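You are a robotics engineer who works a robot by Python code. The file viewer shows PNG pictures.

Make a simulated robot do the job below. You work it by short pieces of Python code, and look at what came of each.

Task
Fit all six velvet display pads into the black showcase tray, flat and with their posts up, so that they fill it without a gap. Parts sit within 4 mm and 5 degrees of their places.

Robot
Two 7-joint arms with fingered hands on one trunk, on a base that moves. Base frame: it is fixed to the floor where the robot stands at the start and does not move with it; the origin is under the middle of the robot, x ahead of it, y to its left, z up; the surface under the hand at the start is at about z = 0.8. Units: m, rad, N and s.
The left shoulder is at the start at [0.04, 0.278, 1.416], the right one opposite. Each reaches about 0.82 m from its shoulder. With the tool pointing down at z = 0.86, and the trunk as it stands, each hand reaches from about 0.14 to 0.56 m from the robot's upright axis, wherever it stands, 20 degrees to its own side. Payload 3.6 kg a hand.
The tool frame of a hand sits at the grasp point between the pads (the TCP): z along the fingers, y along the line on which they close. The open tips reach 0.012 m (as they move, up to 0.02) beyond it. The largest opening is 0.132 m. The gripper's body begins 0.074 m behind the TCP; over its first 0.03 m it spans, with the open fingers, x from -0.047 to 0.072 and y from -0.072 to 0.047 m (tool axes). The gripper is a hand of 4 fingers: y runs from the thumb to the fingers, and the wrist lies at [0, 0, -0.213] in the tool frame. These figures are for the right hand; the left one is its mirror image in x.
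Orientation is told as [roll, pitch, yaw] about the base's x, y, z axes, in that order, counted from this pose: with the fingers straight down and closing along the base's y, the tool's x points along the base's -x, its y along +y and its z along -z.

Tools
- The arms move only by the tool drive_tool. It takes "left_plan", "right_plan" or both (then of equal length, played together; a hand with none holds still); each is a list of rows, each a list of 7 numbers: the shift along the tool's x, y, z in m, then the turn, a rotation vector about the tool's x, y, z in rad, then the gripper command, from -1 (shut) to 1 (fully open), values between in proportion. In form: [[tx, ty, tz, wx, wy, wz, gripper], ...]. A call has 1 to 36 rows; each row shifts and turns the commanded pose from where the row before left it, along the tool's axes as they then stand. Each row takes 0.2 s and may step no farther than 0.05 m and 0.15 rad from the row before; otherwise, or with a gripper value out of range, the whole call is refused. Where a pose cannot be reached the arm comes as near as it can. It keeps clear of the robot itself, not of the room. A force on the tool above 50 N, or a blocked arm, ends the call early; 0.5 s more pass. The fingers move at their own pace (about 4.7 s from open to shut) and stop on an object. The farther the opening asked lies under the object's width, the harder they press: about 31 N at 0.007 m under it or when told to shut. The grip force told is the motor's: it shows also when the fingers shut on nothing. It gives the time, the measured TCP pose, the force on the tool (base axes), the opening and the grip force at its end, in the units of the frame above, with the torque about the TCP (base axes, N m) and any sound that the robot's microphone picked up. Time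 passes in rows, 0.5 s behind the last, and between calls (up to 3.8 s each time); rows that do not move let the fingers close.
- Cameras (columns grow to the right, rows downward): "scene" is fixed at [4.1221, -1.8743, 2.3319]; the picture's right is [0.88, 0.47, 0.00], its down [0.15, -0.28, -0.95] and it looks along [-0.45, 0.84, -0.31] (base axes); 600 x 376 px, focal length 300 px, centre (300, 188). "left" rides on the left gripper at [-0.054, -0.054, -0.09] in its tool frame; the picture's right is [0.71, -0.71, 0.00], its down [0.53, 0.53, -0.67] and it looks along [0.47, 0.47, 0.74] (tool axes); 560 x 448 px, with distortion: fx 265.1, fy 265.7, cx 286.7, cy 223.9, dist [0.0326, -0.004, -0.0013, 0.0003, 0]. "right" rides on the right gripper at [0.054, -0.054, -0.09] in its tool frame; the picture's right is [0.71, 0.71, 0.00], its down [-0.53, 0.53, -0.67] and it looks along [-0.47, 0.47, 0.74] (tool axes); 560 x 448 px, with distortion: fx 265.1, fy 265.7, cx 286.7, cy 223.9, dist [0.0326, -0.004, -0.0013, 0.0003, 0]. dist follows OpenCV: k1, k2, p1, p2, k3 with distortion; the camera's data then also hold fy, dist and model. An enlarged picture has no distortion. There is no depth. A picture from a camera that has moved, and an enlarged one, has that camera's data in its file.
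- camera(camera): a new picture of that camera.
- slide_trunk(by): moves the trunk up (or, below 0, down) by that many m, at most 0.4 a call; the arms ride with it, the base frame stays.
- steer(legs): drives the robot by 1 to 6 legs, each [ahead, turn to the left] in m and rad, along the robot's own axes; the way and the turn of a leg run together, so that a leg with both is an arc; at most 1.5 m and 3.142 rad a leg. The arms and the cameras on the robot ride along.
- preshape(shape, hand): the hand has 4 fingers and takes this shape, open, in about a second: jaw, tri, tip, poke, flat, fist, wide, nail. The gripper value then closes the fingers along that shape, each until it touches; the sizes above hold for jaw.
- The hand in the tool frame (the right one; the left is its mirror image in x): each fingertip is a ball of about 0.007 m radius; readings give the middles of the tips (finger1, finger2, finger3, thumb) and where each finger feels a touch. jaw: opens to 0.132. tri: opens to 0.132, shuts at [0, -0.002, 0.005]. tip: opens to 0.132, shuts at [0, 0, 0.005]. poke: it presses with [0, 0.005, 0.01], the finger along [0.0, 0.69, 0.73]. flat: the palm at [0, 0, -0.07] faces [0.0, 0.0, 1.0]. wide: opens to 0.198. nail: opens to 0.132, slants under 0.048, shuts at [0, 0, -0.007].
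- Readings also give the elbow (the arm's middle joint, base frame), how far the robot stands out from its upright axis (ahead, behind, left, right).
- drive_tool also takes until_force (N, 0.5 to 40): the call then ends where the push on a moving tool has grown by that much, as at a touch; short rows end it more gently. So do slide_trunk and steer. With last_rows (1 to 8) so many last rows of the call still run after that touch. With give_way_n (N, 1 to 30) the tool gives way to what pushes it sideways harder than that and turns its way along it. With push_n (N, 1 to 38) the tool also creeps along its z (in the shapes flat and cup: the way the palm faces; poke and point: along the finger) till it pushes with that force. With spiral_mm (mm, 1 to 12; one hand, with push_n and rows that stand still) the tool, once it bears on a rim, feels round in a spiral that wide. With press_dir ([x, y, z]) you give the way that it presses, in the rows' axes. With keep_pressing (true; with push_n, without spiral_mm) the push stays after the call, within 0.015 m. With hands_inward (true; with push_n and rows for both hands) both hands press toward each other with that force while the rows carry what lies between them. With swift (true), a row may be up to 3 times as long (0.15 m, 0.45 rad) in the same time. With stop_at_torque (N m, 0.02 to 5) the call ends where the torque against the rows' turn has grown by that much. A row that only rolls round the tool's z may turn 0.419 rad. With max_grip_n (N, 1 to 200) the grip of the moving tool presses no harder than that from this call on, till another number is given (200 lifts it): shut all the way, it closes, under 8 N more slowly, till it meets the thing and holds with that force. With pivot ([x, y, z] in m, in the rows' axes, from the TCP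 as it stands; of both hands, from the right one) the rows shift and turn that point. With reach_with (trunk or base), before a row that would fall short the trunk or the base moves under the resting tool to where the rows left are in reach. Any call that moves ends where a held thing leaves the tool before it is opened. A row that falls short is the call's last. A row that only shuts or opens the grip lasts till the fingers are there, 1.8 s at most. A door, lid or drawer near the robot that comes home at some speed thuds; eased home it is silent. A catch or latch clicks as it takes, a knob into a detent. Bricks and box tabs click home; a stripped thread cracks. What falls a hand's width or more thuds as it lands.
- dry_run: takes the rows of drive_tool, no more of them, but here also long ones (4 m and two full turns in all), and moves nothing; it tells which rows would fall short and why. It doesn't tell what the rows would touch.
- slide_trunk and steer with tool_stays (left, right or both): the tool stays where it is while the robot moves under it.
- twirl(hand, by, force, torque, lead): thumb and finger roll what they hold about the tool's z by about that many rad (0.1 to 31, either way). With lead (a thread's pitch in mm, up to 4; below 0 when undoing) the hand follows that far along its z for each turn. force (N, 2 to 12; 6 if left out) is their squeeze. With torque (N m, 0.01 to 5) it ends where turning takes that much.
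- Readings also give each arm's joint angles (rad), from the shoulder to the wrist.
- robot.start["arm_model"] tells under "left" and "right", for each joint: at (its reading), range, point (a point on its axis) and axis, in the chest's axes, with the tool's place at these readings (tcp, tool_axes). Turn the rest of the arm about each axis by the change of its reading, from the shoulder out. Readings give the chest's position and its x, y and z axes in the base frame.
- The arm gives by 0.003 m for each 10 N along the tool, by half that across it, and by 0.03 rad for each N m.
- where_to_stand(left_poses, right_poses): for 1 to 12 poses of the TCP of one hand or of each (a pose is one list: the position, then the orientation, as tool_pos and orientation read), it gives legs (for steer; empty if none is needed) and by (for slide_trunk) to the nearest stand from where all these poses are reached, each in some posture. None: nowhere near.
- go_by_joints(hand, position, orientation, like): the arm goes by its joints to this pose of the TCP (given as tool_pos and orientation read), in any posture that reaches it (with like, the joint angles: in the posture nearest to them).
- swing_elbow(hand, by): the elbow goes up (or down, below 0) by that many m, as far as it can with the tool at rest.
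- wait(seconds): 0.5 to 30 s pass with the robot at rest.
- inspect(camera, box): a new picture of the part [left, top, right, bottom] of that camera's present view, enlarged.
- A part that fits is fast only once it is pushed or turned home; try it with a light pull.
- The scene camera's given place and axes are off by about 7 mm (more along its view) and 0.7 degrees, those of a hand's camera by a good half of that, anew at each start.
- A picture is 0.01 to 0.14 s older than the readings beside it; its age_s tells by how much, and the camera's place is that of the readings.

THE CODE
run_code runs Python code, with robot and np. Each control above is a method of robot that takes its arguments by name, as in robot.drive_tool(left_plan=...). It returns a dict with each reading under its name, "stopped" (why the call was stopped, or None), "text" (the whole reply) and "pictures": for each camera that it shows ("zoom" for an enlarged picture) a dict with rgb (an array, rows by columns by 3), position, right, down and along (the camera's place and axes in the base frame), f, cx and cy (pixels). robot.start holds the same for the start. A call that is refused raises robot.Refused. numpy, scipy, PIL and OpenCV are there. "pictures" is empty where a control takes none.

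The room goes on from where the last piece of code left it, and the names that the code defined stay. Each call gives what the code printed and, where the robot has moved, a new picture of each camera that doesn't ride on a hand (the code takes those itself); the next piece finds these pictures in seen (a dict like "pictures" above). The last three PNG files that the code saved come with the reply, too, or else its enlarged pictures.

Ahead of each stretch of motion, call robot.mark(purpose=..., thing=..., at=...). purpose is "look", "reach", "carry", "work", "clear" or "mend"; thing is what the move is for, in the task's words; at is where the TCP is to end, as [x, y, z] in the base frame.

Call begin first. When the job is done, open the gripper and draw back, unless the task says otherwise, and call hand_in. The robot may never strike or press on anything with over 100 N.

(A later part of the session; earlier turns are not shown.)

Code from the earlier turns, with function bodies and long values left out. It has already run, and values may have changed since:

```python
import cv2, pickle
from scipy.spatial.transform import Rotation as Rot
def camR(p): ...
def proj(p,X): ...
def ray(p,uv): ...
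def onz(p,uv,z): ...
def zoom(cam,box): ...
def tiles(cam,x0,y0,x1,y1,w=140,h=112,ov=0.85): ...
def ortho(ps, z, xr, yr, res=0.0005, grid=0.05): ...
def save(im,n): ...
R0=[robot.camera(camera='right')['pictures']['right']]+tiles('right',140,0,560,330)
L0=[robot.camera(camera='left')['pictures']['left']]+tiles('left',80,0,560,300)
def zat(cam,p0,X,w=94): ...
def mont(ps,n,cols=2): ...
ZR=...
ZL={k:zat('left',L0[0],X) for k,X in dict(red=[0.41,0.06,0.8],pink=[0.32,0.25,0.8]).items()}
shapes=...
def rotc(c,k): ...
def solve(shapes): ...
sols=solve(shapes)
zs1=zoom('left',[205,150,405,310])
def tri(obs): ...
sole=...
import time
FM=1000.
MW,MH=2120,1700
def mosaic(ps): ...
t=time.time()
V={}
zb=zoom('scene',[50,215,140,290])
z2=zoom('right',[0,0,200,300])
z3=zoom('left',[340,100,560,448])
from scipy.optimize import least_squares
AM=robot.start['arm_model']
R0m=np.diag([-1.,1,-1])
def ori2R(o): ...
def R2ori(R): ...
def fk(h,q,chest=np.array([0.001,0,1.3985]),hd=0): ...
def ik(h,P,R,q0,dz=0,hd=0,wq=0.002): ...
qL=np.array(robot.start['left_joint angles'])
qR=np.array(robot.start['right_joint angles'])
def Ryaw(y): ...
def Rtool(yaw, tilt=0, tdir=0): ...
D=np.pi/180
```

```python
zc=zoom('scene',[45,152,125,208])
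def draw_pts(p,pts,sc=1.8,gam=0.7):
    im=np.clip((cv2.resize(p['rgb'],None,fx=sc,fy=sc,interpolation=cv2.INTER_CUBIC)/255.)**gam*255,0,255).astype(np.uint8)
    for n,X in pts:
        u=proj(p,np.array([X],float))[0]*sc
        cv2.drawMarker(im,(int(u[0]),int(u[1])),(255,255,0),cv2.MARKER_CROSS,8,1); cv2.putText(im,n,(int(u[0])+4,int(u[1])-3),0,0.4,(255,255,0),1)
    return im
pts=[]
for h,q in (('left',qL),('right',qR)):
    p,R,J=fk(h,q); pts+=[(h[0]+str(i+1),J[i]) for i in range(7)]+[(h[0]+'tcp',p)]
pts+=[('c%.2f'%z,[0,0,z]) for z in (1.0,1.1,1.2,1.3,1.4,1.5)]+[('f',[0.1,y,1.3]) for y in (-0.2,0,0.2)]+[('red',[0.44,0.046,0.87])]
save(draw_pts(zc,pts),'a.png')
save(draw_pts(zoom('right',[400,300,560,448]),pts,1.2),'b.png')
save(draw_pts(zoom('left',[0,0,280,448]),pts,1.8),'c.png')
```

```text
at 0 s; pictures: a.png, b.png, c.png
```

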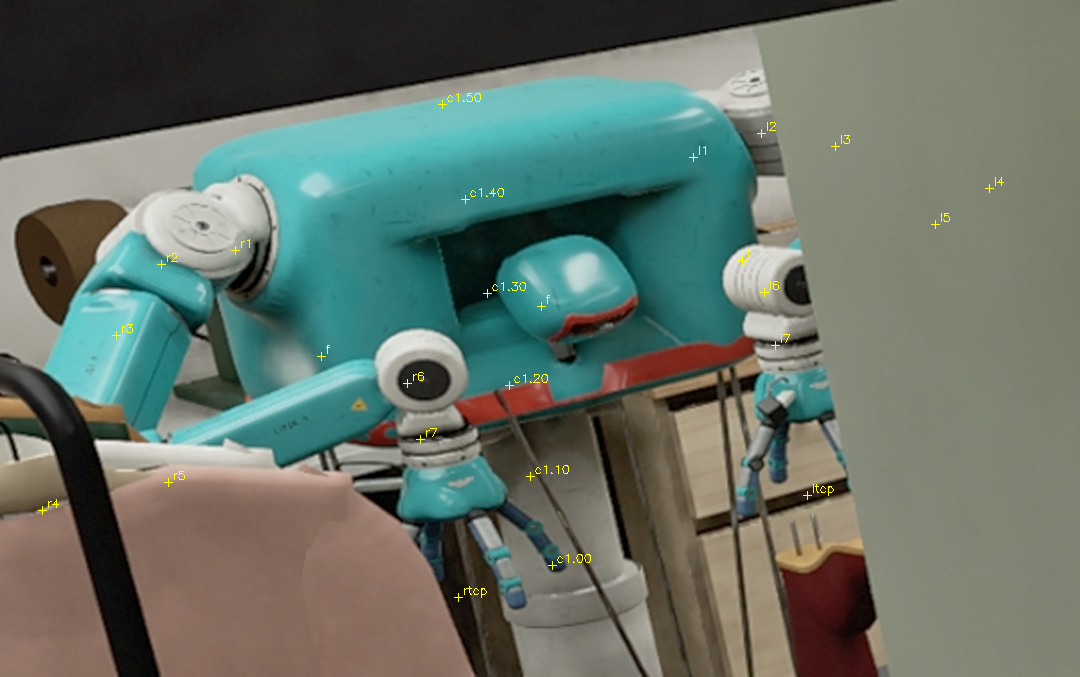

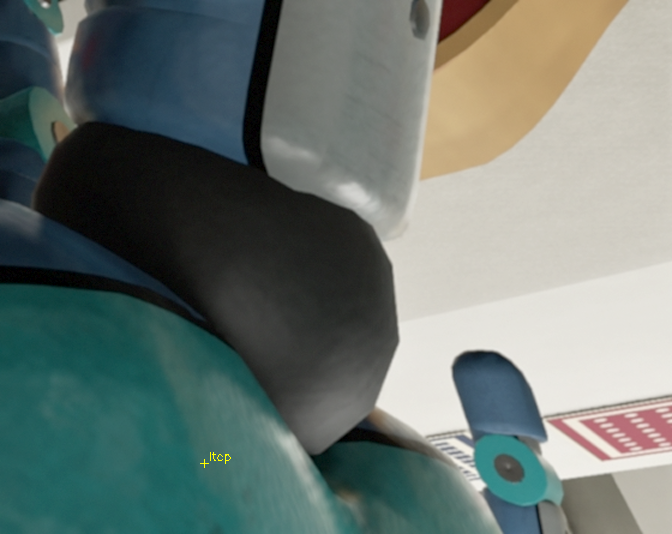

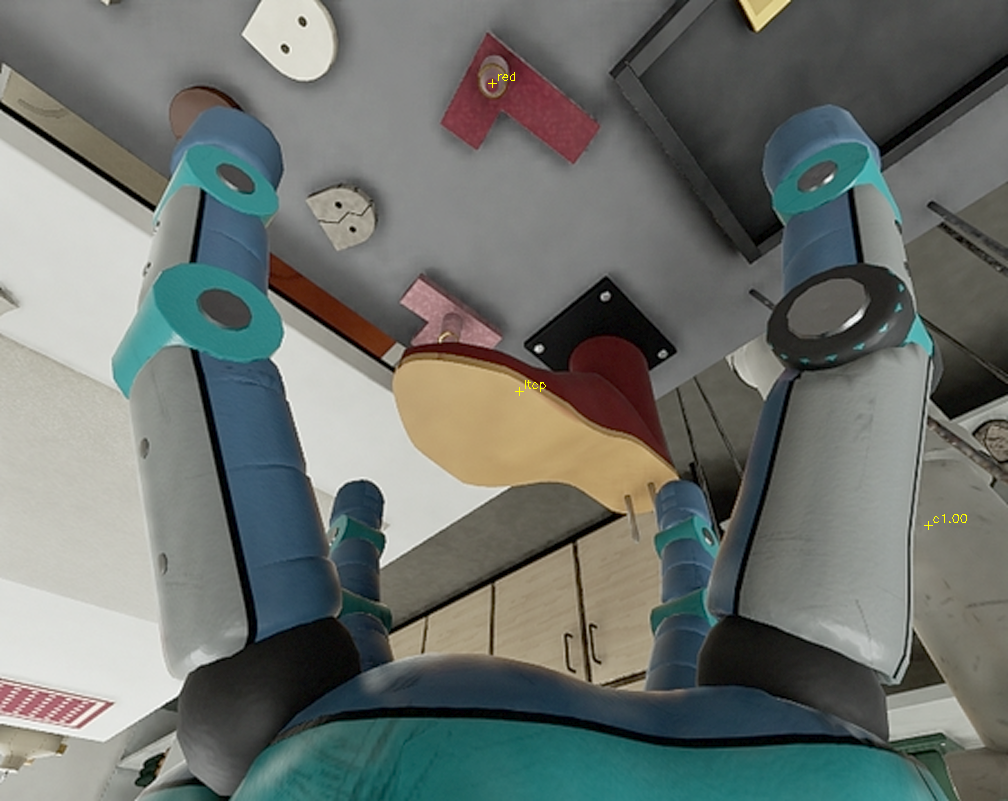

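```python
lib=r'''
import numpy as np, cv2
from scipy.ndimage import map_coordinates, gaussian_filter1d
def outline(cells):
    S=set(cells); E={}
    for i,j in S:
        if (i,j-1) not in S: E[(2*i-1,2*j-1)]=(2*i+1,2*j-1)
        if (i+1,j) not in S: E[(2*i+1,2*j-1)]=(2*i+1,2*j+1)
        if (i,j+1) not in S: E[(2*i+1,2*j+1)]=(2*i-1,2*j+1)
        if (i-1,j) not in S: E[(2*i-1,2*j+1)]=(2*i-1,2*j-1)
    p=min(E); L=[p]
    while E[L[-1]]!=p: L.append(E[L[-1]])
    L=np.array(L)/2; out=[]; ins=[]
    for k in range(len(L)):
        a=L[k]-L[k-1]; b=L[(k+1)%len(L)]-L[k]
        if abs(a@b)<0.5: out.append(L[k]); ins.append(np.array([-a[1],a[0]])+np.array([-b[1],b[0]]))
    return np.array(out),np.array(ins)
OUT={n:outline(c) for n,c in shapes.items()}
def padpoly(n,Q): o,i=OUT[n]; return o*Q['c'][0]+i*Q['g'][0]
def rect(x0,x1,y0,y1): return np.array([[x0,y0],[x1,y0],[x1,y1],[x0,y1]])
def Rz(y): c,s=np.cos(y),np.sin(y); return np.array([[c,-s,0],[s,c,0],[0,0,1.]])
def pose_of(e,Q):
    # frame at the top face
    v=Q[e]
    if e.startswith('tray'): return Rz(v[2]),np.array([v[0],v[1],Q['zt'][0]])
    if len(v)==6: return Rot.from_rotvec([v[3],v[4],0]).as_matrix()@Rz(v[5]),v[:3]
    z=Q['zt'][0]+Q['th'][0]+(Q['fl'][0] if ':in' in e else 0)
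    return Rz(v[2]),np.array([v[0],v[1],z])
def edges_of(e,Q):
    R,t=pose_of(e,Q); loops=[]
    if e.startswith('tray'):
        a,b=Q['ab']; w=Q['w'][0]; h=Q['hr'][0]; pl=Q['pl']
        loops=[(rect(-a,a,-b,b)[::-1],h,'top'),(rect(-a-w,a+w,-b-w,b+w),h,'top'),(rect(pl[0],pl[1],-pl[2],pl[2]),pl[3],'plate')]
    else:
        P=padpoly(e.split(':')[0],Q); loops=[(P,0,'top')]+([] if ':in' in e else [(P,-Q['th'][0],'bot')])
    A=[];B=[];K=[]
    for P,z,k in loops:
        P3=np.c_[P,np.full(len(P),z)]@R.T+t
        A.append(P3);B.append(np.roll(P3,-1,0));K+=[k]*len(P)
    return np.vstack(A),np.vstack(B),K
def cam_of(vn,Q):
    v=V[vn]
    if 'R' not in v: v['R']=camR(v)
    R=v['R']; x=Q['cam_'+v['cam']]+Q['v_'+vn]
    R2=Rot.from_rotvec(x[3:]).as_matrix().T@R
    return dict(position=v['position']+R.T@x[:3],right=R2[0],down=R2[1],along=R2[2],R=R2,f=v['f']*(1+Q['f_'+v['cam']][0]),cx=v['cx'],cy=v['cy'],rgb=v['rgb'])
def pj(c,X):
    q=(X-c['position'])@c['R'].T; z=np.maximum(q[...,2],1e-3)
    return np.stack([c['f']*q[...,0]/z+c['cx'],c['f']*q[...,1]/z+c['cy']],-1)
def hullmask(M,c,P):
    if ((P-c['position'])@c['R'][2]).min()<0.01: return
    cv2.fillConvexPoly(M,cv2.convexHull(np.clip(pj(c,P),-2e4,2e4).astype(np.int32)),1)
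ang=np.linspace(0,2*np.pi,16,endpoint=False); CIR=np.c_[np.cos(ang),np.sin(ang),0*ang]
def occl(vn,Q):
    v=V[vn]; c=cam_of(vn,Q); M=(~v['ok']).astype(np.uint8)
    for e in v['ents']:
        if e.startswith('tray'): continue
        R,t=pose_of(e,Q)
        hullmask(M,c,np.vstack([CIR*0.0115,CIR*0.012+[0,0,0.035],CIR*0.008+[0,0,0.052]])@R.T+t)
    for P in v.get('mask',[]): cv2.fillPoly(M,[np.array(P,np.int32)],1)
    return M
def measure(vn,Q,win=0.001,ents=None,thr=1.0):
    v=V[vn]; c=cam_of(vn,Q); M0=occl(vn,Q)
    if 'lab' not in v: v['lab']=cv2.GaussianBlur(cv2.cvtColor(v['rgb'].astype(np.float32)/255,cv2.COLOR_RGB2Lab),(0,0),1.0)
    Mh=M0.copy()
    for e in v['ents']:
        if len(Q[e])==6:
            R,t=pose_of(e,Q); cc=Q['c'][0]
            for i,j in shapes[e.split(':')[0]]:
                P=rect((i-.54)*cc,(i+.54)*cc,(j-.54)*cc,(j+.54)*cc)
                hullmask(Mh,c,np.vstack([np.c_[P,np.zeros(4)],np.c_[P,np.full(4,-Q['th'][0])]])@R.T+t)
    obs=v.setdefault('obs',{})
    for e in (ents or v['ents']):
        M=M0 if len(Q[e])==6 else Mh
        A,B,K=edges_of(e,Q); rows=[]
        for k,(a,b,kind) in enumerate(zip(A,B,K)):
            if (e,k) in v.get('skip',()): continue
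            L=np.linalg.norm(b-a); d=(b-a)/L; n3=np.cross(d,pose_of(e,Q)[0][:,2])
            for s in np.linspace(0.004,L-0.004,max(2,int(L/0.005))):
                X=a+d*s; to=c['position']-X; dist=-(to@c['R'][2])
                if dist<0.03: continue
                face=n3@to/np.linalg.norm(to)
                if kind=='bot' and face<0.15: continue
                if kind=='top' and -0.01<face<0.1: continue
                u=pj(c,np.array([X-d*0.002,X,X+d*0.002])); tt=u[2]-u[0]; l=np.linalg.norm(tt); tt/=l; nn=np.array([-tt[1],tt[0]])
                w=max(3,int(win*c['f']/dist)); o=np.arange(-w-5,w+6)
                G=u[1]+o[:,None,None]*nn+np.linspace(-l/2,l/2,9)[None,:,None]*tt
                if G.min()<2 or G[...,0].max()>MW-3 or G[...,1].max()>MH-3: continue
                if M[G[...,1].astype(int),G[...,0].astype(int)].any(): continue
                pr=cv2.remap(v['lab'],G[...,0].astype(np.float32),G[...,1].astype(np.float32),cv2.INTER_LINEAR).mean(1)
                g=np.linalg.norm(gaussian_filter1d(pr,1.0,axis=0,order=1),axis=1)
                pk=[i for i in range(5,len(o)-5) if g[i]>=g[i-1] and g[i]>g[i+1] and g[i]>0.4*thr]
                if not pk: continue
                i=max(pk,key=lambda i:g[i]*np.exp(-0.5*(o[i]/w)**2))
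                off=o[i]+0.5*(g[i-1]-g[i+1])/(g[i-1]-2*g[i]+g[i+1])
                rows.append([k,*(u[1]+off*nn),min(1,g[i]/1.5)])
        obs[e]=np.array(rows).reshape(-1,4)
def resid_v(vn,e,Q,c=None,E=None):
    o=V[vn]['obs'][e]
    if not len(o): return np.zeros(0)
    c=c or cam_of(vn,Q); A,B,K=E or edges_of(e,Q); k=o[:,0].astype(int)
    a=(A[k]-c['position'])@c['R'].T; b=(B[k]-c['position'])@c['R'].T
    n=np.cross(a,b); n/=np.linalg.norm(n[:,:2],axis=1)[:,None]
    return (n[:,0]*(o[:,1]-c['cx'])+n[:,1]*(o[:,2]-c['cy'])+n[:,2]*c['f'])*o[:,3]
def fit(keys,views,sig=1.5,its=12,verbose=True,ents=None):
    idx={};n=0
    for k in keys: idx[k]=slice(n,n+len(Q[k])); n+=len(Q[k])
    pairs=[(vn,e) for vn in views for e in V[vn]['ents'] if e in V[vn].get('obs',{}) and len(V[vn]['obs'][e]) and (ents is None or e in ents)]
    def dep(k,vn,e):
        if k.startswith('v_'): return k=='v_'+vn
        if k.startswith('cam_') or k.startswith('f_'): return k.split('_')[1]==V[vn]['cam']
        if ':' in k or k.startswith('tray'): return k==e
        if k in('ab','w','hr','pl'): return e.startswith('tray')
        return k=='zt' or not e.startswith('tray')
    for it in range(its):
        H=np.zeros((n,n)); g=np.zeros(n); allr=[]
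        for vn,e in pairs:
            c0=cam_of(vn,Q);E0=edges_of(e,Q)
            r=resid_v(vn,e,Q,c0,E0); allr.append(r); cols=[];J=[]
            for k in keys:
                if not dep(k,vn,e): continue
                isc=k[:2] in('v_','f_') or k.startswith('cam_')
                for i in range(len(Q[k])):
                    Q[k][i]+=1e-6; J.append((resid_v(vn,e,Q,None if isc else c0,E0 if isc else None)-r)/1e-6); Q[k][i]-=1e-6; cols.append(idx[k].start+i)
            if not cols: continue
            J=np.array(J).T; s=sig*(4 if it<2 else 2 if it<4 else 1); w=1/(1+(r/s)**2)/(2*sig)**2
            H[np.ix_(cols,cols)]+=J.T@(J*w[:,None]); g[cols]+=J.T@(w*r)
        for k in keys:
            m,s=PR.get(k,(Q[k],0.1)); s=np.broadcast_to(s,Q[k].shape); ii=np.arange(n)[idx[k]]
            H[ii,ii]+=1/s**2; g[ii]+=(Q[k]-m)/s**2
        dx=-np.linalg.solve(H,g)
        for k in keys: Q[k]=Q[k]+dx[idx[k]]
        if it>5 and abs(dx).max()<1e-5: break
    sd=np.sqrt(np.diag(np.linalg.inv(H))); r=np.concatenate(allr)
    if verbose:
        print('n',len(r),'med',np.median(abs(r)).round(2))
        for k in keys:
            if verbose is True or k in verbose: print(' ',k,np.round(Q[k]*1000,2),'+-',np.round(sd[idx[k]]*1000,2))
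def addview(vn,m,cam,ents,mask=()):
    m['cam']=cam; m['ents']=list(ents); m['mask']=list(mask); V[vn]=m
    Q['v_'+vn]=np.zeros(6); PR['v_'+vn]=(np.zeros(6),np.array([.0004]*3+[.001]*3))
def overlay(vn,box=None,sc=0.55,gam=0.8,lines=True,dots=True):
    v=V[vn]; c=cam_of(vn,Q); x0,y0,x1,y1=box or (0,0,MW,MH)
    im=cv2.resize(((v['rgb'][y0:y1,x0:x1]/255.)**gam*255).astype(np.uint8),None,fx=sc,fy=sc,interpolation=cv2.INTER_AREA if sc<1 else cv2.INTER_CUBIC)
    T=lambda u:tuple(np.clip(((np.array(u)-[x0,y0]+.5)*sc-.5)*16,-1e6,1e6).astype(int).tolist())
    for e in v['ents']:
        A,B,K=edges_of(e,Q)
        for a,b,k in zip(A,B,K):
            if lines and k!='bot' and min((a-c['position'])@c['R'][2],(b-c['position'])@c['R'][2])>0.01: cv2.line(im,T(pj(c,a)),T(pj(c,b)),(0,255,255),1,cv2.LINE_AA,4)
        if dots and e in v.get('obs',{}):
            for o,r in zip(v['obs'][e],resid_v(vn,e,Q)): cv2.circle(im,T(o[1:3]),24,(0,255,0) if abs(r)<2*o[3] else (255,0,0),-1,cv2.LINE_AA,4)
    if dots:
        for P in v['mask']: cv2.polylines(im,[np.array([T(p) for p in P],np.int32)],True,(255,255,0),1,cv2.LINE_AA,4)
    return im
'''
open('lib.py','w').write(lib); exec(lib)
A_=lambda *a:np.array(a,float)
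Q=dict(zt=A_(0.808),th=A_(0.012),c=A_(0.0329),g=A_(0.0005),fl=A_(0.006),ab=A_(0.084,0.1003),w=A_(0.0115),hr=A_(0.024),pl=A_(0.051,0.084,0.033,0.022),
       cam_left=np.zeros(6),cam_right=np.zeros(6),f_left=A_(0),f_right=A_(0))
PR={'cam_left':(np.zeros(6),A_(*[.003]*3,*[.005]*3)),'cam_right':(np.zeros(6),A_(*[.003]*3,*[.005]*3)),'f_left':(A_(0),0.002),'f_right':(A_(0),0.002)}
def init_pad(n,p,uvs,ids,z=0.82):
    W=onz(p,uvs,z)[:,:2]; P=np.array(ids)*Q['c'][0]
    a=P-P.mean(0); b=W-W.mean(0); y=np.arctan2((a[:,0]*b[:,1]-a[:,1]*b[:,0]).sum(),(a*b).sum())
    t=W.mean(0)-Rz(y)[:2,:2]@P.mean(0); return A_(*t,y)
Q['purple:0']=A_(0.477,-0.2445,-2.6*D); Q['green:0']=A_(0.5027,-0.0476,11*D); Q['red:0']=A_(0.439,0.0475,11*D)
Q['blue:0']=init_pad('blue',ZR['blue'],[(243,520-445),(322,560-445),(139,628-445),(170,719-445),(315,787-445),(365,743-445)],[(-1.5,-1.5),(-1.5,-.5),(.5,-1.5),(1.5,-.5),(1.5,1.5),(.5,1.5)])
Q['cream:0']=init_pad('cream',ZR['cream'],[(239,156),(411,249),(190,190),(197,254),(250,281)],[(-.5,-1.5),(-.5,1.5),(.5,-1.5),(1.5,-.5),(1.5,.5)])
Q['pink:0']=init_pad('pink',ZL['pink'],[(762-560,493-445),(703-560,572-445),(795-560,638-445),(1034-560,690-445)],[(1.5,-.5),(1.5,.5),(.5,.5),(-1.5,-.5)])
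cp=V['r0']['position']; Q['tray']=A_(*(cp[:2]+(A_(0.56-688*.0004,0.12-587*.0004)-cp[:2])*0.968),0)
def raw2m(p,P):
    v=ray(p,P)@camR(p).T; return np.c_[v[:,0]/v[:,2]*FM+1070,v[:,1]/v[:,2]*FM+850]
fo=[[(85,190),(105,60),(145,55),(172,85),(190,260),(225,265),(230,447),(80,447)],[(422,80),(455,55),(490,70),(530,200),(510,447),(360,447),(362,265),(410,250)]]
addview('r0',V['r0'],'right',['tray','purple:0','green:0','red:0','blue:0','cream:0'],[raw2m(R0[0],P) for P in fo])
addview('l0',V['l0'],'left',['tray','red:0','pink:0'],[raw2m(L0[0],P) for P in fo+[[(218,193),(262,190),(330,210),(330,280),(218,280)]]])
print({k:Q[k] for k in Q if ':' in k})
ents0=[k for k in Q if ':' in k]
for win in (0.002,0.001):
    for vn in V: measure(vn,Q,win)
    fit(ents0+['tray','zt','th','c','g','ab','w','hr','pl','cam_left','cam_right'],list(V),verbose=win<0.0015)
save(overlay('r0',(650,0,1750,1250),0.9),'a.png'); save(overlay('l0',(750,0,2120,800),0.8),'b.png')
```

```text
{'purple:0': array([ 0.477 , -0.2445, -0.0454]), 'green:0': array([ 0.5027, -0.0476,  0.192 ]), 'red:0': array([0.439 , 0.0475, 0.192 ]), 'blue:0': array([ 0.6195, -0.045 ,  0.1182]), 'cream:0': array([0.659 , 0.1487, 0.0539]), 'pink:0': array([0.3298, 0.2219, 0.0596])}
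n 848 med 0.18
  purple:0 [ 478.35 -245.8   -42.81] +- [2.9  2.66 6.63]
  green:0 [504.08 -46.6  206.79] +- [3.03 2.91 7.33]
  red:0 [439.56  47.9  185.57] +- [2.64 3.7  6.69]
  blue:0 [621.83 -44.89 114.96] +- [4.27 3.07 8.29]
  cream:0 [660.04 148.99  61.04] +- [ 4.72  5.06 15.8 ]
  pink:0 [330.11 222.93  69.64] +- [2.86 6.03 8.78]
  tray [ 285.24 -120.39   -0.69] +- [2.72 2.42 3.87]
  zt [805.56] +- [6.24]
  th [13.03] +- [0.38]
  c [33.45] +- [0.48]
  g [0.84] +- [0.13]
  ab [ 84.59 101.27] +- [1.16 1.35]
  w [11.34] +- [0.21]
  hr [24.89] +- [0.98]
  pl [51.07 83.92 32.95 24.55] +- [0.74 1.19 0.52 1.2 ]
  cam_left [ 0.08 -0.36  1.45  0.27 -1.97  0.42] +- [2.95 2.42 2.31 4.36 3.95 3.51]
  cam_right [-0.7   0.94 -0.92  2.54 -0.4  -1.66] +- [2.42 2.72 2.59 3.12 3.5  3.6 ]
at 0 s; pictures: a.png, b.png
```

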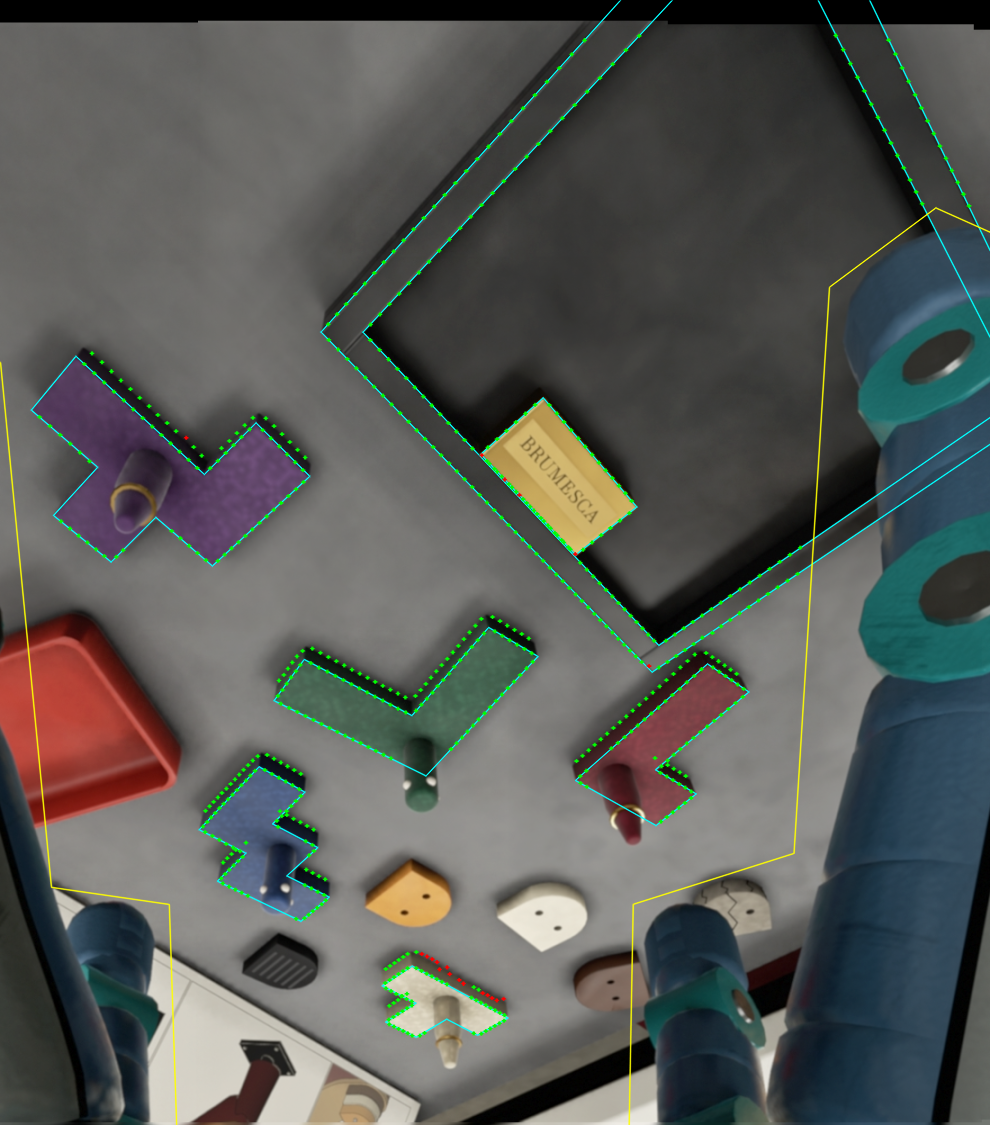

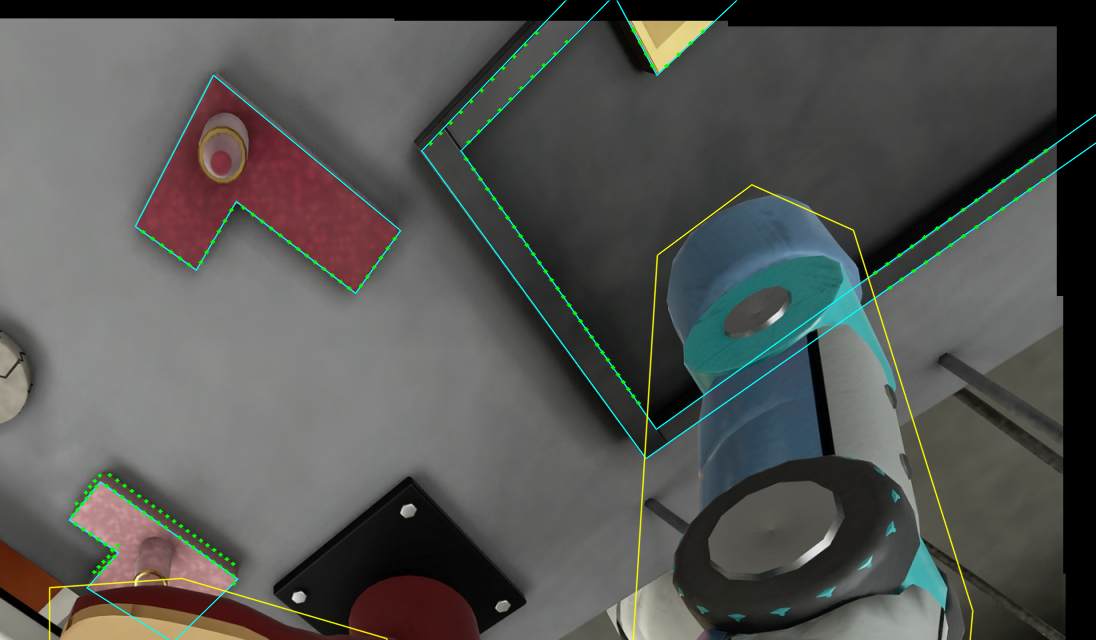

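```python
sc0=robot.start['pictures']['scene']
print('rack feet',onz(sc0,[(22,310),(62,290),(60,337),(105,311)],0.0))
for z in (0,0.4,0.7): print('right cam dark garment',z,onz(R0[0],[(93,57),(0,70),(50,20)],z).tolist())
sol=sols[0]
def target(n):
    (i,j),k=sol[n]; R,t=pose_of('tray',Q); c=Q['c'][0]
    return t+R@A_((i-2)*c,(j-2.5)*c,Q['fl'][0]+Q['th'][0]), Q['tray'][2]+k*np.pi/2
def chk(h,P,R,q0,dz,hd):
    q,e,J=ik(h,A_(*P),R,q0,dz,hd); return f'err {e:.3f} q {np.round(q,2)} elbow {np.round(J[3],2)}',q
print(chk('right',[.478,-.246,.84],Rtool(0),qR,0,0)[0])
for hd in (-15*D,-20*D):
  q=qL
  for n,y0,dy,tl,td in [('green',-78,168,0,0),('red',100,-190,0,0),('blue',-83,83,15,150),('cream',3,87,10,170),('pink',94,-94,28,90)]:
    s,q=chk('left',[*Q[n+':0'][:2],.84],Rtool(y0*D,tl*D,td*D),q,-0.1,hd); print(n,'pick ',s)
    s,q=chk('left',[*target(n)[0][:2],.845],Ryaw(dy*D)@Rtool(y0*D,tl*D,td*D),q,-0.1,hd); print(n,'place',s)
# post size
c=cam_of('r0',Q); im=[]
for n in ('green','red'):
    R,t=pose_of(n+':0',Q); u=pj(c,t+[0,0,0.025]).astype(int); cr=cv2.resize(V['r0']['rgb'][u[1]-70:u[1]+70,u[0]-60:u[0]+60],None,fx=5,fy=5,interpolation=cv2.INTER_CUBIC)
    for h in (0,0.01,0.02,0.03,0.04,0.05):
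        cv2.polylines(cr,[((pj(c,t+CIR*0.01+[0,0,h])-(u-[60,70])+.5)*5).astype(np.int32)],True,(0,255,255),1)
    im.append(cr)
mont(im,'a.png')
```

```text
rack feet [[ 0.0974 -0.9241  0.    ]
 [ 0.0908 -0.53    0.    ]
 [ 0.9074 -0.9227  0.    ]
 [ 0.9265 -0.4955  0.    ]]
right cam dark garment 0 [[0.9689718060753597, -0.655244881495022, 0.0], [1.2716986723853536, -0.8858438155472166, 0.0], [0.9592975886458556, -0.7971372831649612, 0.0]]
right cam dark garment 0.4 [[0.741938841421004, -0.5338150356901815, 0.4], [0.9434107980194857, -0.6872841314441254, 0.4], [0.735500418766817, -0.6282478164319698, 0.4]]
right cam dark garment 0.7 [[0.5716641179302374, -0.4427426513365511, 0.7], [0.6971948922450848, -0.5383643683668072, 0.7], [0.5676525413575381, -0.5015807163822261, 0.7]]
err 0.000 q [ 0.7   0.4  -0.96  0.87  0.89 -1.15 -1.04] elbow [ 0.25 -0.36  1.19]
green pick  err 0.000 q [ 1.16  0.26 -1.53  0.93 -1.76  1.12 -1.73] elbow [0.38 0.18 1.18]
green place err 0.000 q [ 0.38 -0.07 -1.1   1.61 -2.83  1.81  1.53] elbow [0.2  0.18 1.02]
red pick  err 0.000 q [ 0.49  0.33 -0.69  1.53 -2.57  1.68  1.22] elbow [0.28 0.29 1.05]
red place err 0.148 q [-0.55 -0.37 -0.17  1.99 -2.83  1.38  2.97] elbow [-0.05  0.18  1.03]
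blue pick  err 0.093 q [ 1.05  0.04  0.5   0.06 -2.83  0.74  2.97] elbow [0.37 0.17 1.17]
blue place err 0.001 q [ 0.75 -0.37 -0.95  0.87  0.24 -1.69  2.97] elbow [0.23 0.07 1.09]
cream pick  err 0.000 q [ 0.85  0.37 -0.5   0.65  0.67 -1.2   2.09] elbow [0.37 0.26 1.13]
cream place err 0.211 q [-0.23 -0.37 -0.44  1.67 -0.05 -1.24  2.97] elbow [0.03 0.16 1.01]
pink pick  err 0.000 q [-0.14 -0.23  0.55  2.03  0.36 -1.95  2.97] elbow [0.06 0.22 0.99]
pink place err 0.000 q [ 0.57 -0.37 -0.68  0.95  0.56 -1.77  2.79] elbow [0.2  0.09 1.07]
green pick  err 0.000 q [ 1.14  0.41 -1.55  1.1  -1.78  1.1  -1.61] elbow [0.41 0.19 1.19]
green place err 0.000 q [ 0.36 -0.02 -1.08  1.68 -2.83  1.83  1.59] elbow [0.22 0.18 1.01]
red pick  err 0.000 q [ 0.41  0.41 -0.66  1.64 -2.56  1.69  1.28] elbow [0.29 0.3  1.04]
red place err 0.146 q [-0.61 -0.37 -0.15  2.04 -2.83  1.35  2.97] elbow [-0.05  0.18  1.04]
blue pick  err 0.096 q [ 1.02  0.12  0.53  0.06 -2.83  0.8   2.97] elbow [0.39 0.16 1.16]
blue place err 0.000 q [ 0.6  -0.37 -0.75  0.99 -0.03 -1.77  2.89] elbow [0.21 0.07 1.07]
cream pick  err 0.000 q [ 0.67  0.4  -0.23  0.89  0.47 -1.33  2.08] elbow [0.36 0.27 1.1 ]
cream place err 0.212 q [-0.22 -0.37 -0.37  1.7  -0.04 -1.28  2.97] elbow [0.05 0.15 1.01]
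pink pick  err 0.000 q [-0.2  -0.24  0.62  2.08  0.41 -1.94  2.97] elbow [0.06 0.22 0.99]
pink place err 0.000 q [ 0.45 -0.37 -0.55  1.07  0.39 -1.84  2.76] elbow [0.19 0.08 1.05]
at 0 s; pictures: a.png
```

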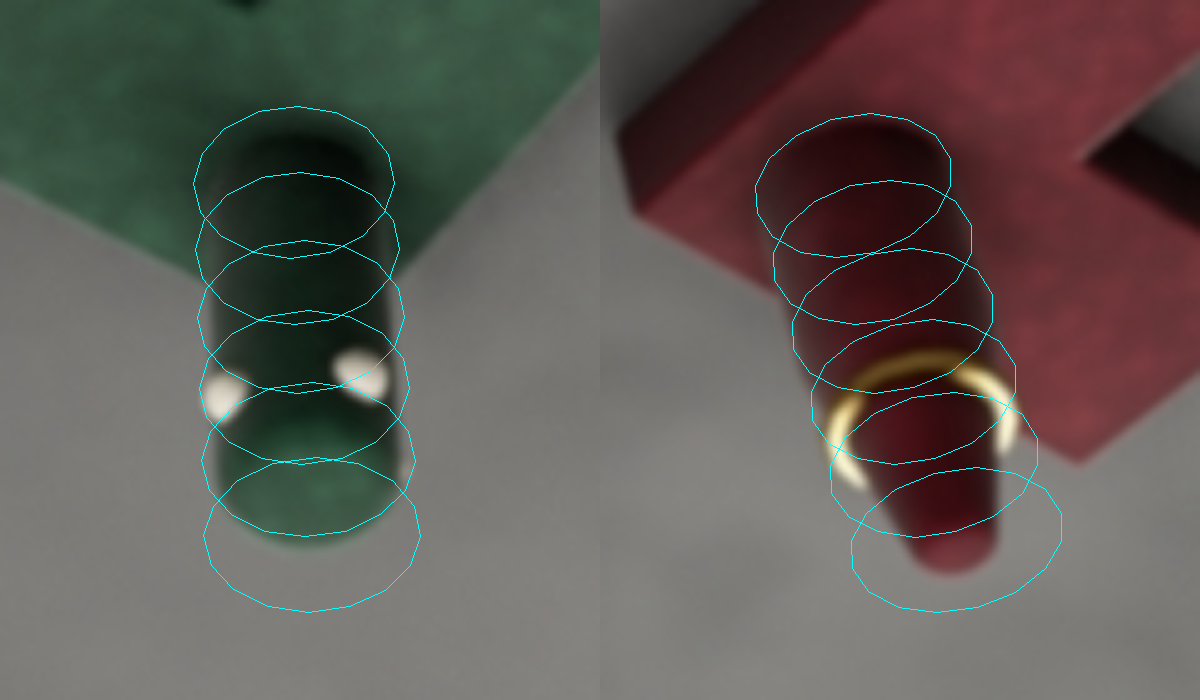

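```python
mot=r'''
from scipy.interpolate import PchipInterpolator
from scipy.spatial.transform import Slerp
def gcmd(gap): return float(np.clip(gap/0.066-1,-1,1))
def meas(h,r=None):
    r=r or ST['last']; return np.array(r[h+'_tool_pos']),ori2R(r[h+'_orientation'])
def path(h,wps,n=None,step=0.03,rstep=0.115,start=None):
    # wps: [(P,R)]; smooth eased curve through them
    P0,R0_=start or ST[h]; Ps=np.array([P0]+[w[0] for w in wps],float); Rs=Rot.from_matrix(np.array([R0_]+[w[1] for w in wps]))
    d=np.maximum(np.linalg.norm(np.diff(Ps,axis=0),axis=1)/step,(Rs[1:]*Rs[:-1].inv()).magnitude()/rstep)+1e-6
    s=np.r_[0,np.cumsum(d)]; n=n or int(np.ceil(s[-1]))+2
    w=np.minimum(np.minimum(np.arange(n)+1,n-np.arange(n)),3.); u=np.clip(np.cumsum(w)/w.sum()*s[-1],0,s[-1])
    return list(zip(PchipInterpolator(s,Ps)(u),Slerp(s,Rs)(u).as_matrix()))
def rows(h,poses,gap=None,start=None):
    P,R=start or ST[h]; out=[]; gap=ST[h+'_gap'] if gap is None else gap
    gs=np.broadcast_to(gap,(len(poses),))
    for (P1,R1),g in zip(poses,gs):
        out.append([*map(float,R.T@(P1-P)),*map(float,Rot.from_matrix(R.T@R1).as_rotvec()),gcmd(g)]); P,R=P1,R1
    return out
def report(r,hs=('left','right')):
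    ST['last']=r; print('t',r['clock'],'stopped',r['stopped'],'chest',r.get('chest position'),'base',r.get('robot x, y, heading'))
    for h in hs:
        P,R=meas(h,r)
        print(h,'pos',P,'err mm',np.round((P-ST[h][0])*1000,1),'rot err deg',np.round(Rot.from_matrix(R@ST[h][1].T).as_rotvec()/D,2),'F',r[h+'_contact_force'],'T',r[h+'_wrist_torque'],'gap',r[h+'_finger_gap'],'grip',r[h+'_finger_force'],'\n  q',r[h+'_joint angles'],'elbow',r[h+'_elbow'])
    for l in r['text'].split('\n'):
        if l.split(':')[0] not in robot.start: print('  >',l)
def go(left=None,right=None,lg=None,rg=None,dry=False,**kw):
    a={}
    if left: a['left_plan']=rows('left',left,lg)
    if right: a['right_plan']=rows('right',right,rg)
    if dry: r=robot.dry_run(**a); print(r['text']); return r
    r=robot.drive_tool(**a,**kw)
    for h,p,g in (('left',left,lg),('right',right,rg)):
        if p:
            ST[h]=meas(h,r) if r['stopped'] else p[-1]
            if g is not None: ST[h+'_gap']=float(np.ravel(g)[-1])
    report(r,[h for h,p in (('left',left),('right',right)) if p]); return r
def grab(cam,box=(0,0,560,400)):
    p=robot.camera(camera=cam)['pictures'][cam]; m=mosaic([p]+tiles(cam,*box)); m['raw']=p; m['tool']=meas(cam); m['cmd']=ST[cam]; m['tips']=np.array(ST['last'][cam+'_fingertips']); return m
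def mark(purpose,thing,at): robot.mark(purpose=purpose,thing=thing,at=[round(float(x),4) for x in at])
'''
open('mot.py','w').write(mot); exec(mot)
ST={'last':robot.start,'left_gap':0.132,'right_gap':0.132}; ST['left']=meas('left'); ST['right']=meas('right')
pp=Q['purple:0']
r=go(right=path('right',[(A_(pp[0],pp[1],0.9),Rtool(pp[2])),(A_(pp[0],pp[1],0.835),Rtool(pp[2]))]),dry=True); print(r.keys())
for n,y in (('green',-78),('red',-79),('red',10),('blue',0)):
    pp=Q[n+':0']; print(n); go(right=path('right',[(A_(pp[0],pp[1],0.9),Rtool(y*D)),(A_(pp[0],pp[1],0.838),Rtool(y*D))]),dry=True)
```

```text
every row is in reach
right fingertips at the last pose, as now bent (base frame): [[0.405, -0.243, 0.831], [0.479, -0.174, 0.831], [0.548, -0.249, 0.831], [0.473, -0.319, 0.831]]
dict_keys(['stopped', 'text', 'every row is in reach', 'right fingertips at the last pose, as now bent (base frame)', 'pictures'])
green
right hand would fall short: row 14, 15, 16 (row 14: the arm would meet the robot's body; short by 0.019 m and 0.0 rad; the last pose is in reach with the trunk moved by -0.15 m; with reach_with the robot looks for a place from which the rows are in reach)
right fingertips at the last pose, as now bent (base frame): [[0.487, 0.024, 0.834], [0.572, -0.032, 0.835], [0.517, -0.117, 0.834], [0.431, -0.062, 0.834]]
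red
right hand would fall short: row 8, 9, 10, 11, 12, 13, 14, 15, 16, 17 (row 8: the arm would meet the other arm; short by 0.023 m and 0.087 rad; the last pose is in reach with the trunk moved by -0.5 m; with reach_with the robot looks for a place from which the rows are in reach)
right fingertips at the last pose, as now bent (base frame): [[0.424, 0.118, 0.834], [0.508, 0.062, 0.835], [0.451, -0.023, 0.834], [0.366, 0.034, 0.834]]
red
right hand would fall short: row 8, 9, 10, 11, 12, 13, 14, 15, 16, 17 (row 8: the arm would meet the other arm; short by 0.023 m and 0.017 rad; the last pose is in reach with the trunk moved by -0.5 m; with reach_with the robot looks for a place from which the rows are in reach)
right fingertips at the last pose, as now bent (base frame): [[0.367, 0.035, 0.834], [0.425, 0.119, 0.834], [0.509, 0.06, 0.834], [0.45, -0.024, 0.834]]
blue
right hand would fall short: row 10, 11, 12, 13, 14, 15, 16, 17, 18 (row 10: the arm is stretched; short by 0.014 m and 0.0 rad; the last pose is in reach with the trunk moved by -0.4 m; with reach_with the robot looks for a place from which the rows are in reach)
right fingertips at the last pose, as now bent (base frame): [[0.548, -0.045, 0.834], [0.62, 0.027, 0.834], [0.692, -0.045, 0.835], [0.62, -0.118, 0.834]]
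at 0 s; pictures: scene
```

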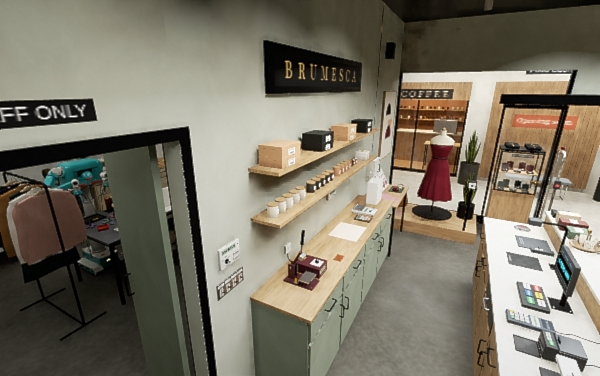

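```python
def emu(h,poses,dz=0,hd=0,other=None):
    pl=[(Rz(-hd)@np.array(P)-[0,0,dz],Rz(-hd)@R) for P,R in poses]
    o='left' if h=='right' else 'right'
    away=(A_(0.42,0.38 if o=='left' else -0.38,1.15),Rtool(0))
    a={h+'_plan':rows(h,[ST[h]]+pl,0.04),o+'_plan':rows(o,[away]*(len(pl)+1),0.04)}
    t=robot.dry_run(**a)['text']; return ' | '.join(l for l in t.split('\n') if 'fingertips' not in l)[:210]
def seq(n,y0,dy,tl=0,td=0):
    R=Rtool(y0*D,tl*D,td*D); p=Q[n+':0']; t=target(n)[0]
    return [(A_(p[0],p[1],0.9),R),(A_(p[0],p[1],0.838),R),(A_((p[0]+t[0])/2,(p[1]+t[1])/2,0.92),Rz(dy*D/2)@R),(A_(t[0],t[1],0.92),Rz(dy*D)@R),(A_(t[0],t[1],0.845),Rz(dy*D)@R)]
for dz in (0,-0.1):
    for a in [('purple',-2,-88),('green',-78,168),('red',100,-190),('red',-79,169),('blue',-83,83,25,205)]:
        print('right',dz,a,emu('right',seq(*a),dz))
for dz,hd in ((0,0),(-0.1,0),(-0.1,-20),(0,-20)):
    for a in [('green',-78,168),('red',-79,169),('blue',-83,83,15,150),('cream',3,87,12,160),('pink',94,-94,28,90)]:
        print('left',dz,hd,a,emu('left',seq(*a),dz,hd*D))
```

```text
right 0 ('purple', -2, -88) every row is in reach
right 0 ('green', -78, 168) right hand would fall short: row 3, 4 (row 3: the arm is stretched; short by 0.049 m and 0.0 rad; another posture of the arm reaches the last pose; with reach_with the robot looks for a place from which the row
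right 0 ('red', 100, -190) right hand would fall short: row 2, 3, 4 (row 2: the arm would meet the robot's body; short by 0.007 m and 0.035 rad; another posture of the arm reaches the last pose; with reach_with the robot looks for a plac
right 0 ('red', -79, 169) right hand would fall short: row 2, 3, 4 (row 2: the arm would meet the robot's body; short by 0.015 m and 0.052 rad; another posture of the arm reaches the last pose; with reach_with the robot looks for a plac
right 0 ('blue', -83, 83, 25, 205) right hand would fall short: row 2, 3, 4 (row 2: the arm is stretched; short by 0.02 m and 0.07 rad; another posture of the arm reaches the last pose; with reach_with the robot looks for a place from which the 
right -0.1 ('purple', -2, -88) every row is in reach
right -0.1 ('green', -78, 168) every row is in reach
right -0.1 ('red', 100, -190) every row is in reach
right -0.1 ('red', -79, 169) every row is in reach
right -0.1 ('blue', -83, 83, 25, 205) every row is in reach
left 0 0 ('green', -78, 168) left hand would fall short: row 2, 3, 4, 5, 6 (row 2: the arm would meet the robot's body; short by 0.054 m and 0.279 rad; the last pose is in reach with the trunk moved by -0.1 m; with reach_with the robot loo
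left 0 0 ('red', -79, 169) every row is in reach
left 0 0 ('blue', -83, 83, 15, 150) left hand would fall short: row 2, 3, 4, 5, 6 (row 2: the arm is stretched; short by 0.104 m and 0.471 rad; no clear posture reaches the last pose from here; with reach_with the robot looks for a place from whi
left 0 0 ('cream', 3, 87, 12, 160) left hand would fall short: row 2, 3, 4, 5, 6 (row 2: the arm is stretched; short by 0.082 m and 0.052 rad; no clear posture reaches the last pose from here; with reach_with the robot looks for a place from whi
left 0 0 ('pink', 94, -94, 28, 90) left hand would fall short: row 5, 6 (row 5: the arm would meet the robot's body; short by 0.068 m and 0.279 rad; the last pose is in reach with the trunk moved by -0.6 m; with reach_with the robot looks for a 
left -0.1 0 ('green', -78, 168) left hand would fall short: row 2, 3, 4 (row 2: the arm would meet the robot's body; short by 0.005 m and 0.035 rad; another posture of the arm reaches the last pose; with reach_with the robot looks for a place
left -0.1 0 ('red', -79, 169) every row is in reach
left -0.1 0 ('blue', -83, 83, 15, 150) left hand would fall short: row 2, 3, 4, 5, 6 (row 2: the arm is stretched; short by 0.054 m and 0.297 rad; no clear posture reaches the last pose from here; it does with the tool turned by [-0.524, 0.0, -0.087
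left -0.1 0 ('cream', 3, 87, 12, 160) left hand would fall short: row 2, 3, 4, 5, 6 (row 2: the arm is stretched; short by 0.03 m and 0.017 rad; no clear posture reaches the last pose from here; with reach_with the robot looks for a place from whic
left -0.1 0 ('pink', 94, -94, 28, 90) left hand would fall short: row 5, 6 (row 5: the arm would meet the robot's body; short by 0.041 m and 0.175 rad; no clear posture reaches the last pose from here; it does with the tool turned by [-0.471, 0.0, 
left -0.1 -20 ('green', -78, 168) every row is in reach
left -0.1 -20 ('red', -79, 169) every row is in reach
left -0.1 -20 ('blue', -83, 83, 15, 150) every row is in reach
left -0.1 -20 ('cream', 3, 87, 12, 160) left hand would fall short: row 5, 6 (row 5: the arm would meet the robot's body; short by 0.016 m and 0.052 rad; the last pose is in reach with the trunk moved by -0.15 m; with reach_with the robot looks for a
left -0.1 -20 ('pink', 94, -94, 28, 90) every row is in reach
left 0 -20 ('green', -78, 168) every row is in reach
left 0 -20 ('red', -79, 169) every row is in reach
left 0 -20 ('blue', -83, 83, 15, 150) left hand would fall short: row 3, 4, 5, 6 (row 3: the arm is stretched; short by 0.052 m and 0.0 rad; the last pose is in reach with the trunk moved by -0.15 m; with reach_with the robot looks for a place from
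left 0 -20 ('cream', 3, 87, 12, 160) left hand would fall short: row 3, 5, 6 (row 3: the arm is stretched; short by 0.014 m and 0.0 rad; the last pose is in reach with the trunk moved by -0.25 m; with reach_with the robot looks for a place from wh
left 0 -20 ('pink', 94, -94, 28, 90) left hand would fall short: row 6 (row 6: the arm would meet the robot's body; short by 0.038 m and 0.0 rad; the last pose is in reach with the trunk moved by -0.1 m; with reach_with the robot looks for a place
at 0 s; pictures: scene
```

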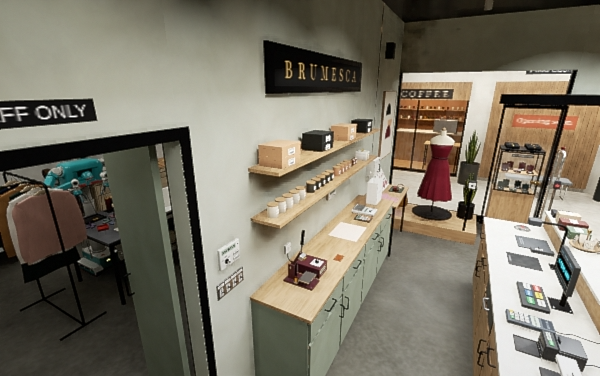

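```python
zz=zoom('right',[440,200,560,360]); sc=2
im=cv2.resize(zz['rgb'],None,fx=sc,fy=sc)
for z,col in ((0.96,(255,0,0)),(0.98,(0,255,0)),(1.0,(0,255,255)),(1.02,(255,0,255))):
    S=onz(zs1,sole,z); cv2.polylines(im,[(proj(zz,S)*sc).astype(np.int32)],True,col,1)
save(im,'a.png')
print(onz(zs1,sole,0.99)[:,:2].T)
for z in (0.97,0.98,0.99,1.0): print(z,onz(zs1,[(404,353),(440,335)],z).tolist())
```

```text
[[0.3876 0.3909 0.3781 0.3597 0.3427 0.3143 0.2827 0.2569 0.2395 0.182  0.1591 0.1722 0.1977 0.2295 0.2459 0.2623 0.2891 0.34   0.36   0.3754]
 [0.1848 0.1716 0.1546 0.139  0.1341 0.1306 0.1303 0.1259 0.114  0.1138 0.1495 0.1689 0.1755 0.1756 0.1842 0.2095 0.2317 0.2256 0.2136 0.1996]]
0.97 [[0.16547056169053564, 0.1668958448208263, 0.97], [0.1647553891364012, 0.1437387423588837, 0.97]]
0.98 [[0.1776766216468968, 0.16014130921375044, 0.98], [0.17699006744226753, 0.13791086151218968, 0.98]]
0.99 [[0.18988268160325789, 0.15338677360667455, 0.99], [0.18922474574813386, 0.13208298066549562, 0.99]]
1.0 [[0.20208874155961903, 0.14663223799959865, 1.0], [0.20145942405400014, 0.1262550998188016, 1.0]]
at 0 s; pictures: a.png
```

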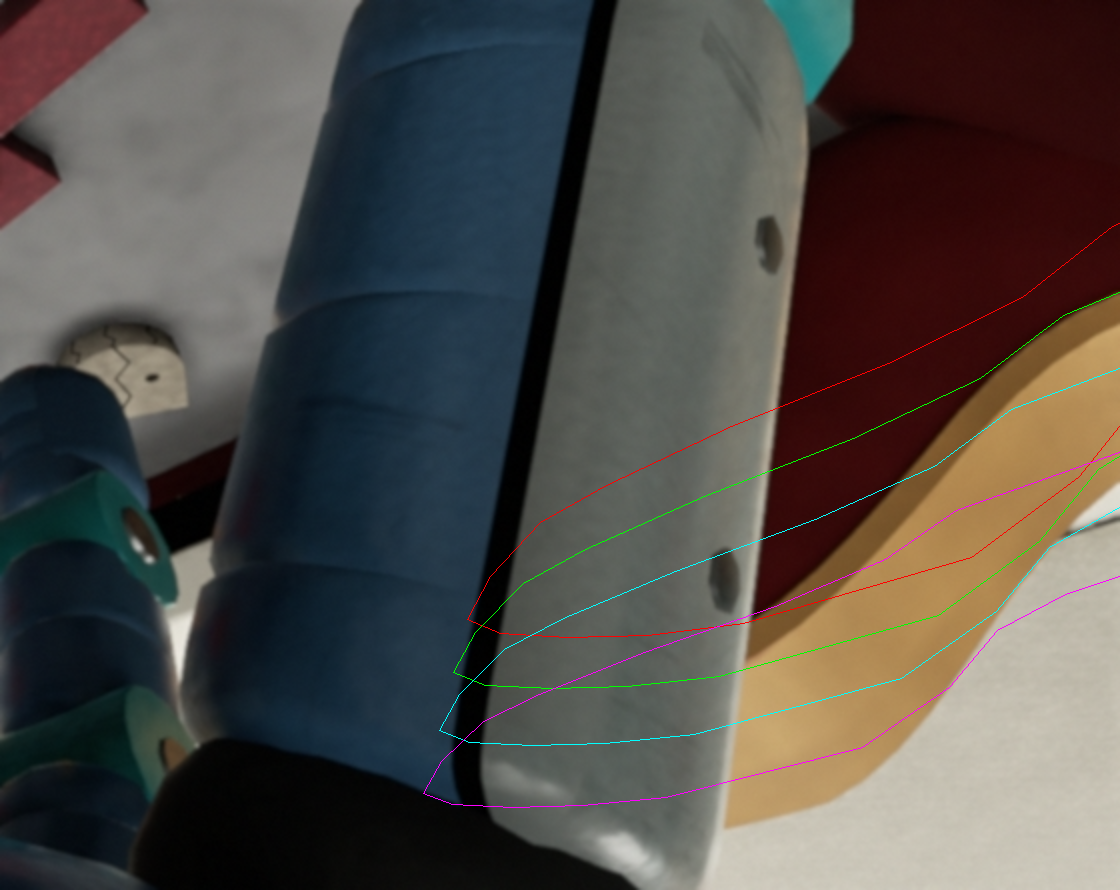

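```python
pp=Q['red:0']; Rg=Rtool(pp[2]-np.pi/2)
pl=path('left',[(A_(0.447,0.03,1.04),Rtool(-32*D)),(A_(pp[0],pp[1],0.90),Rg)],n=16)
go(left=pl,lg=0.045,dry=True)
mark('reach','dark red velvet display pad',[pp[0],pp[1],0.838])
r=go(left=pl,lg=0.045)
print(r['left_fingertips'])
m=grab('left'); addview('l1',m,'left',['red:0','pink:0','cream:0','blue:0','green:0'])
save(overlay('l1'),'a.png')
```

```text
every row is in reach
left fingertips at the last pose, as now bent (base frame): [[0.453, -0.023, 0.896], [0.511, 0.062, 0.896], [0.426, 0.12, 0.896], [0.368, 0.035, 0.896]]
t 3.7 stopped None chest [0.001, 0.0004, 1.3984] base [0.001, 0.0013, -0.002]
left pos [0.4403 0.0482 0.9007] err mm [0.7 0.3 0.7] rot err deg [ 0.11  0.02 -0.16] F [0.1, 0.8, -0.3] T [-0.02, -0.01, 0.01] gap 0.0441 grip 0.2 
  q [1.124, 0.202, -1.649, 1.044, -1.827, 1.051, -1.799] elbow [0.3167, 0.2647, 1.2653]
  > left joints allow a turn about the tool's z of: [1.222, -5.236]
[[-0.0286, -0.0001, 0.0052], [0.0006, 0.0294, 0.0049], [0.0292, 0.0, 0.0049], [0.0004, -0.0297, 0.005]]
at 4 s; pictures: scene, a.png
```

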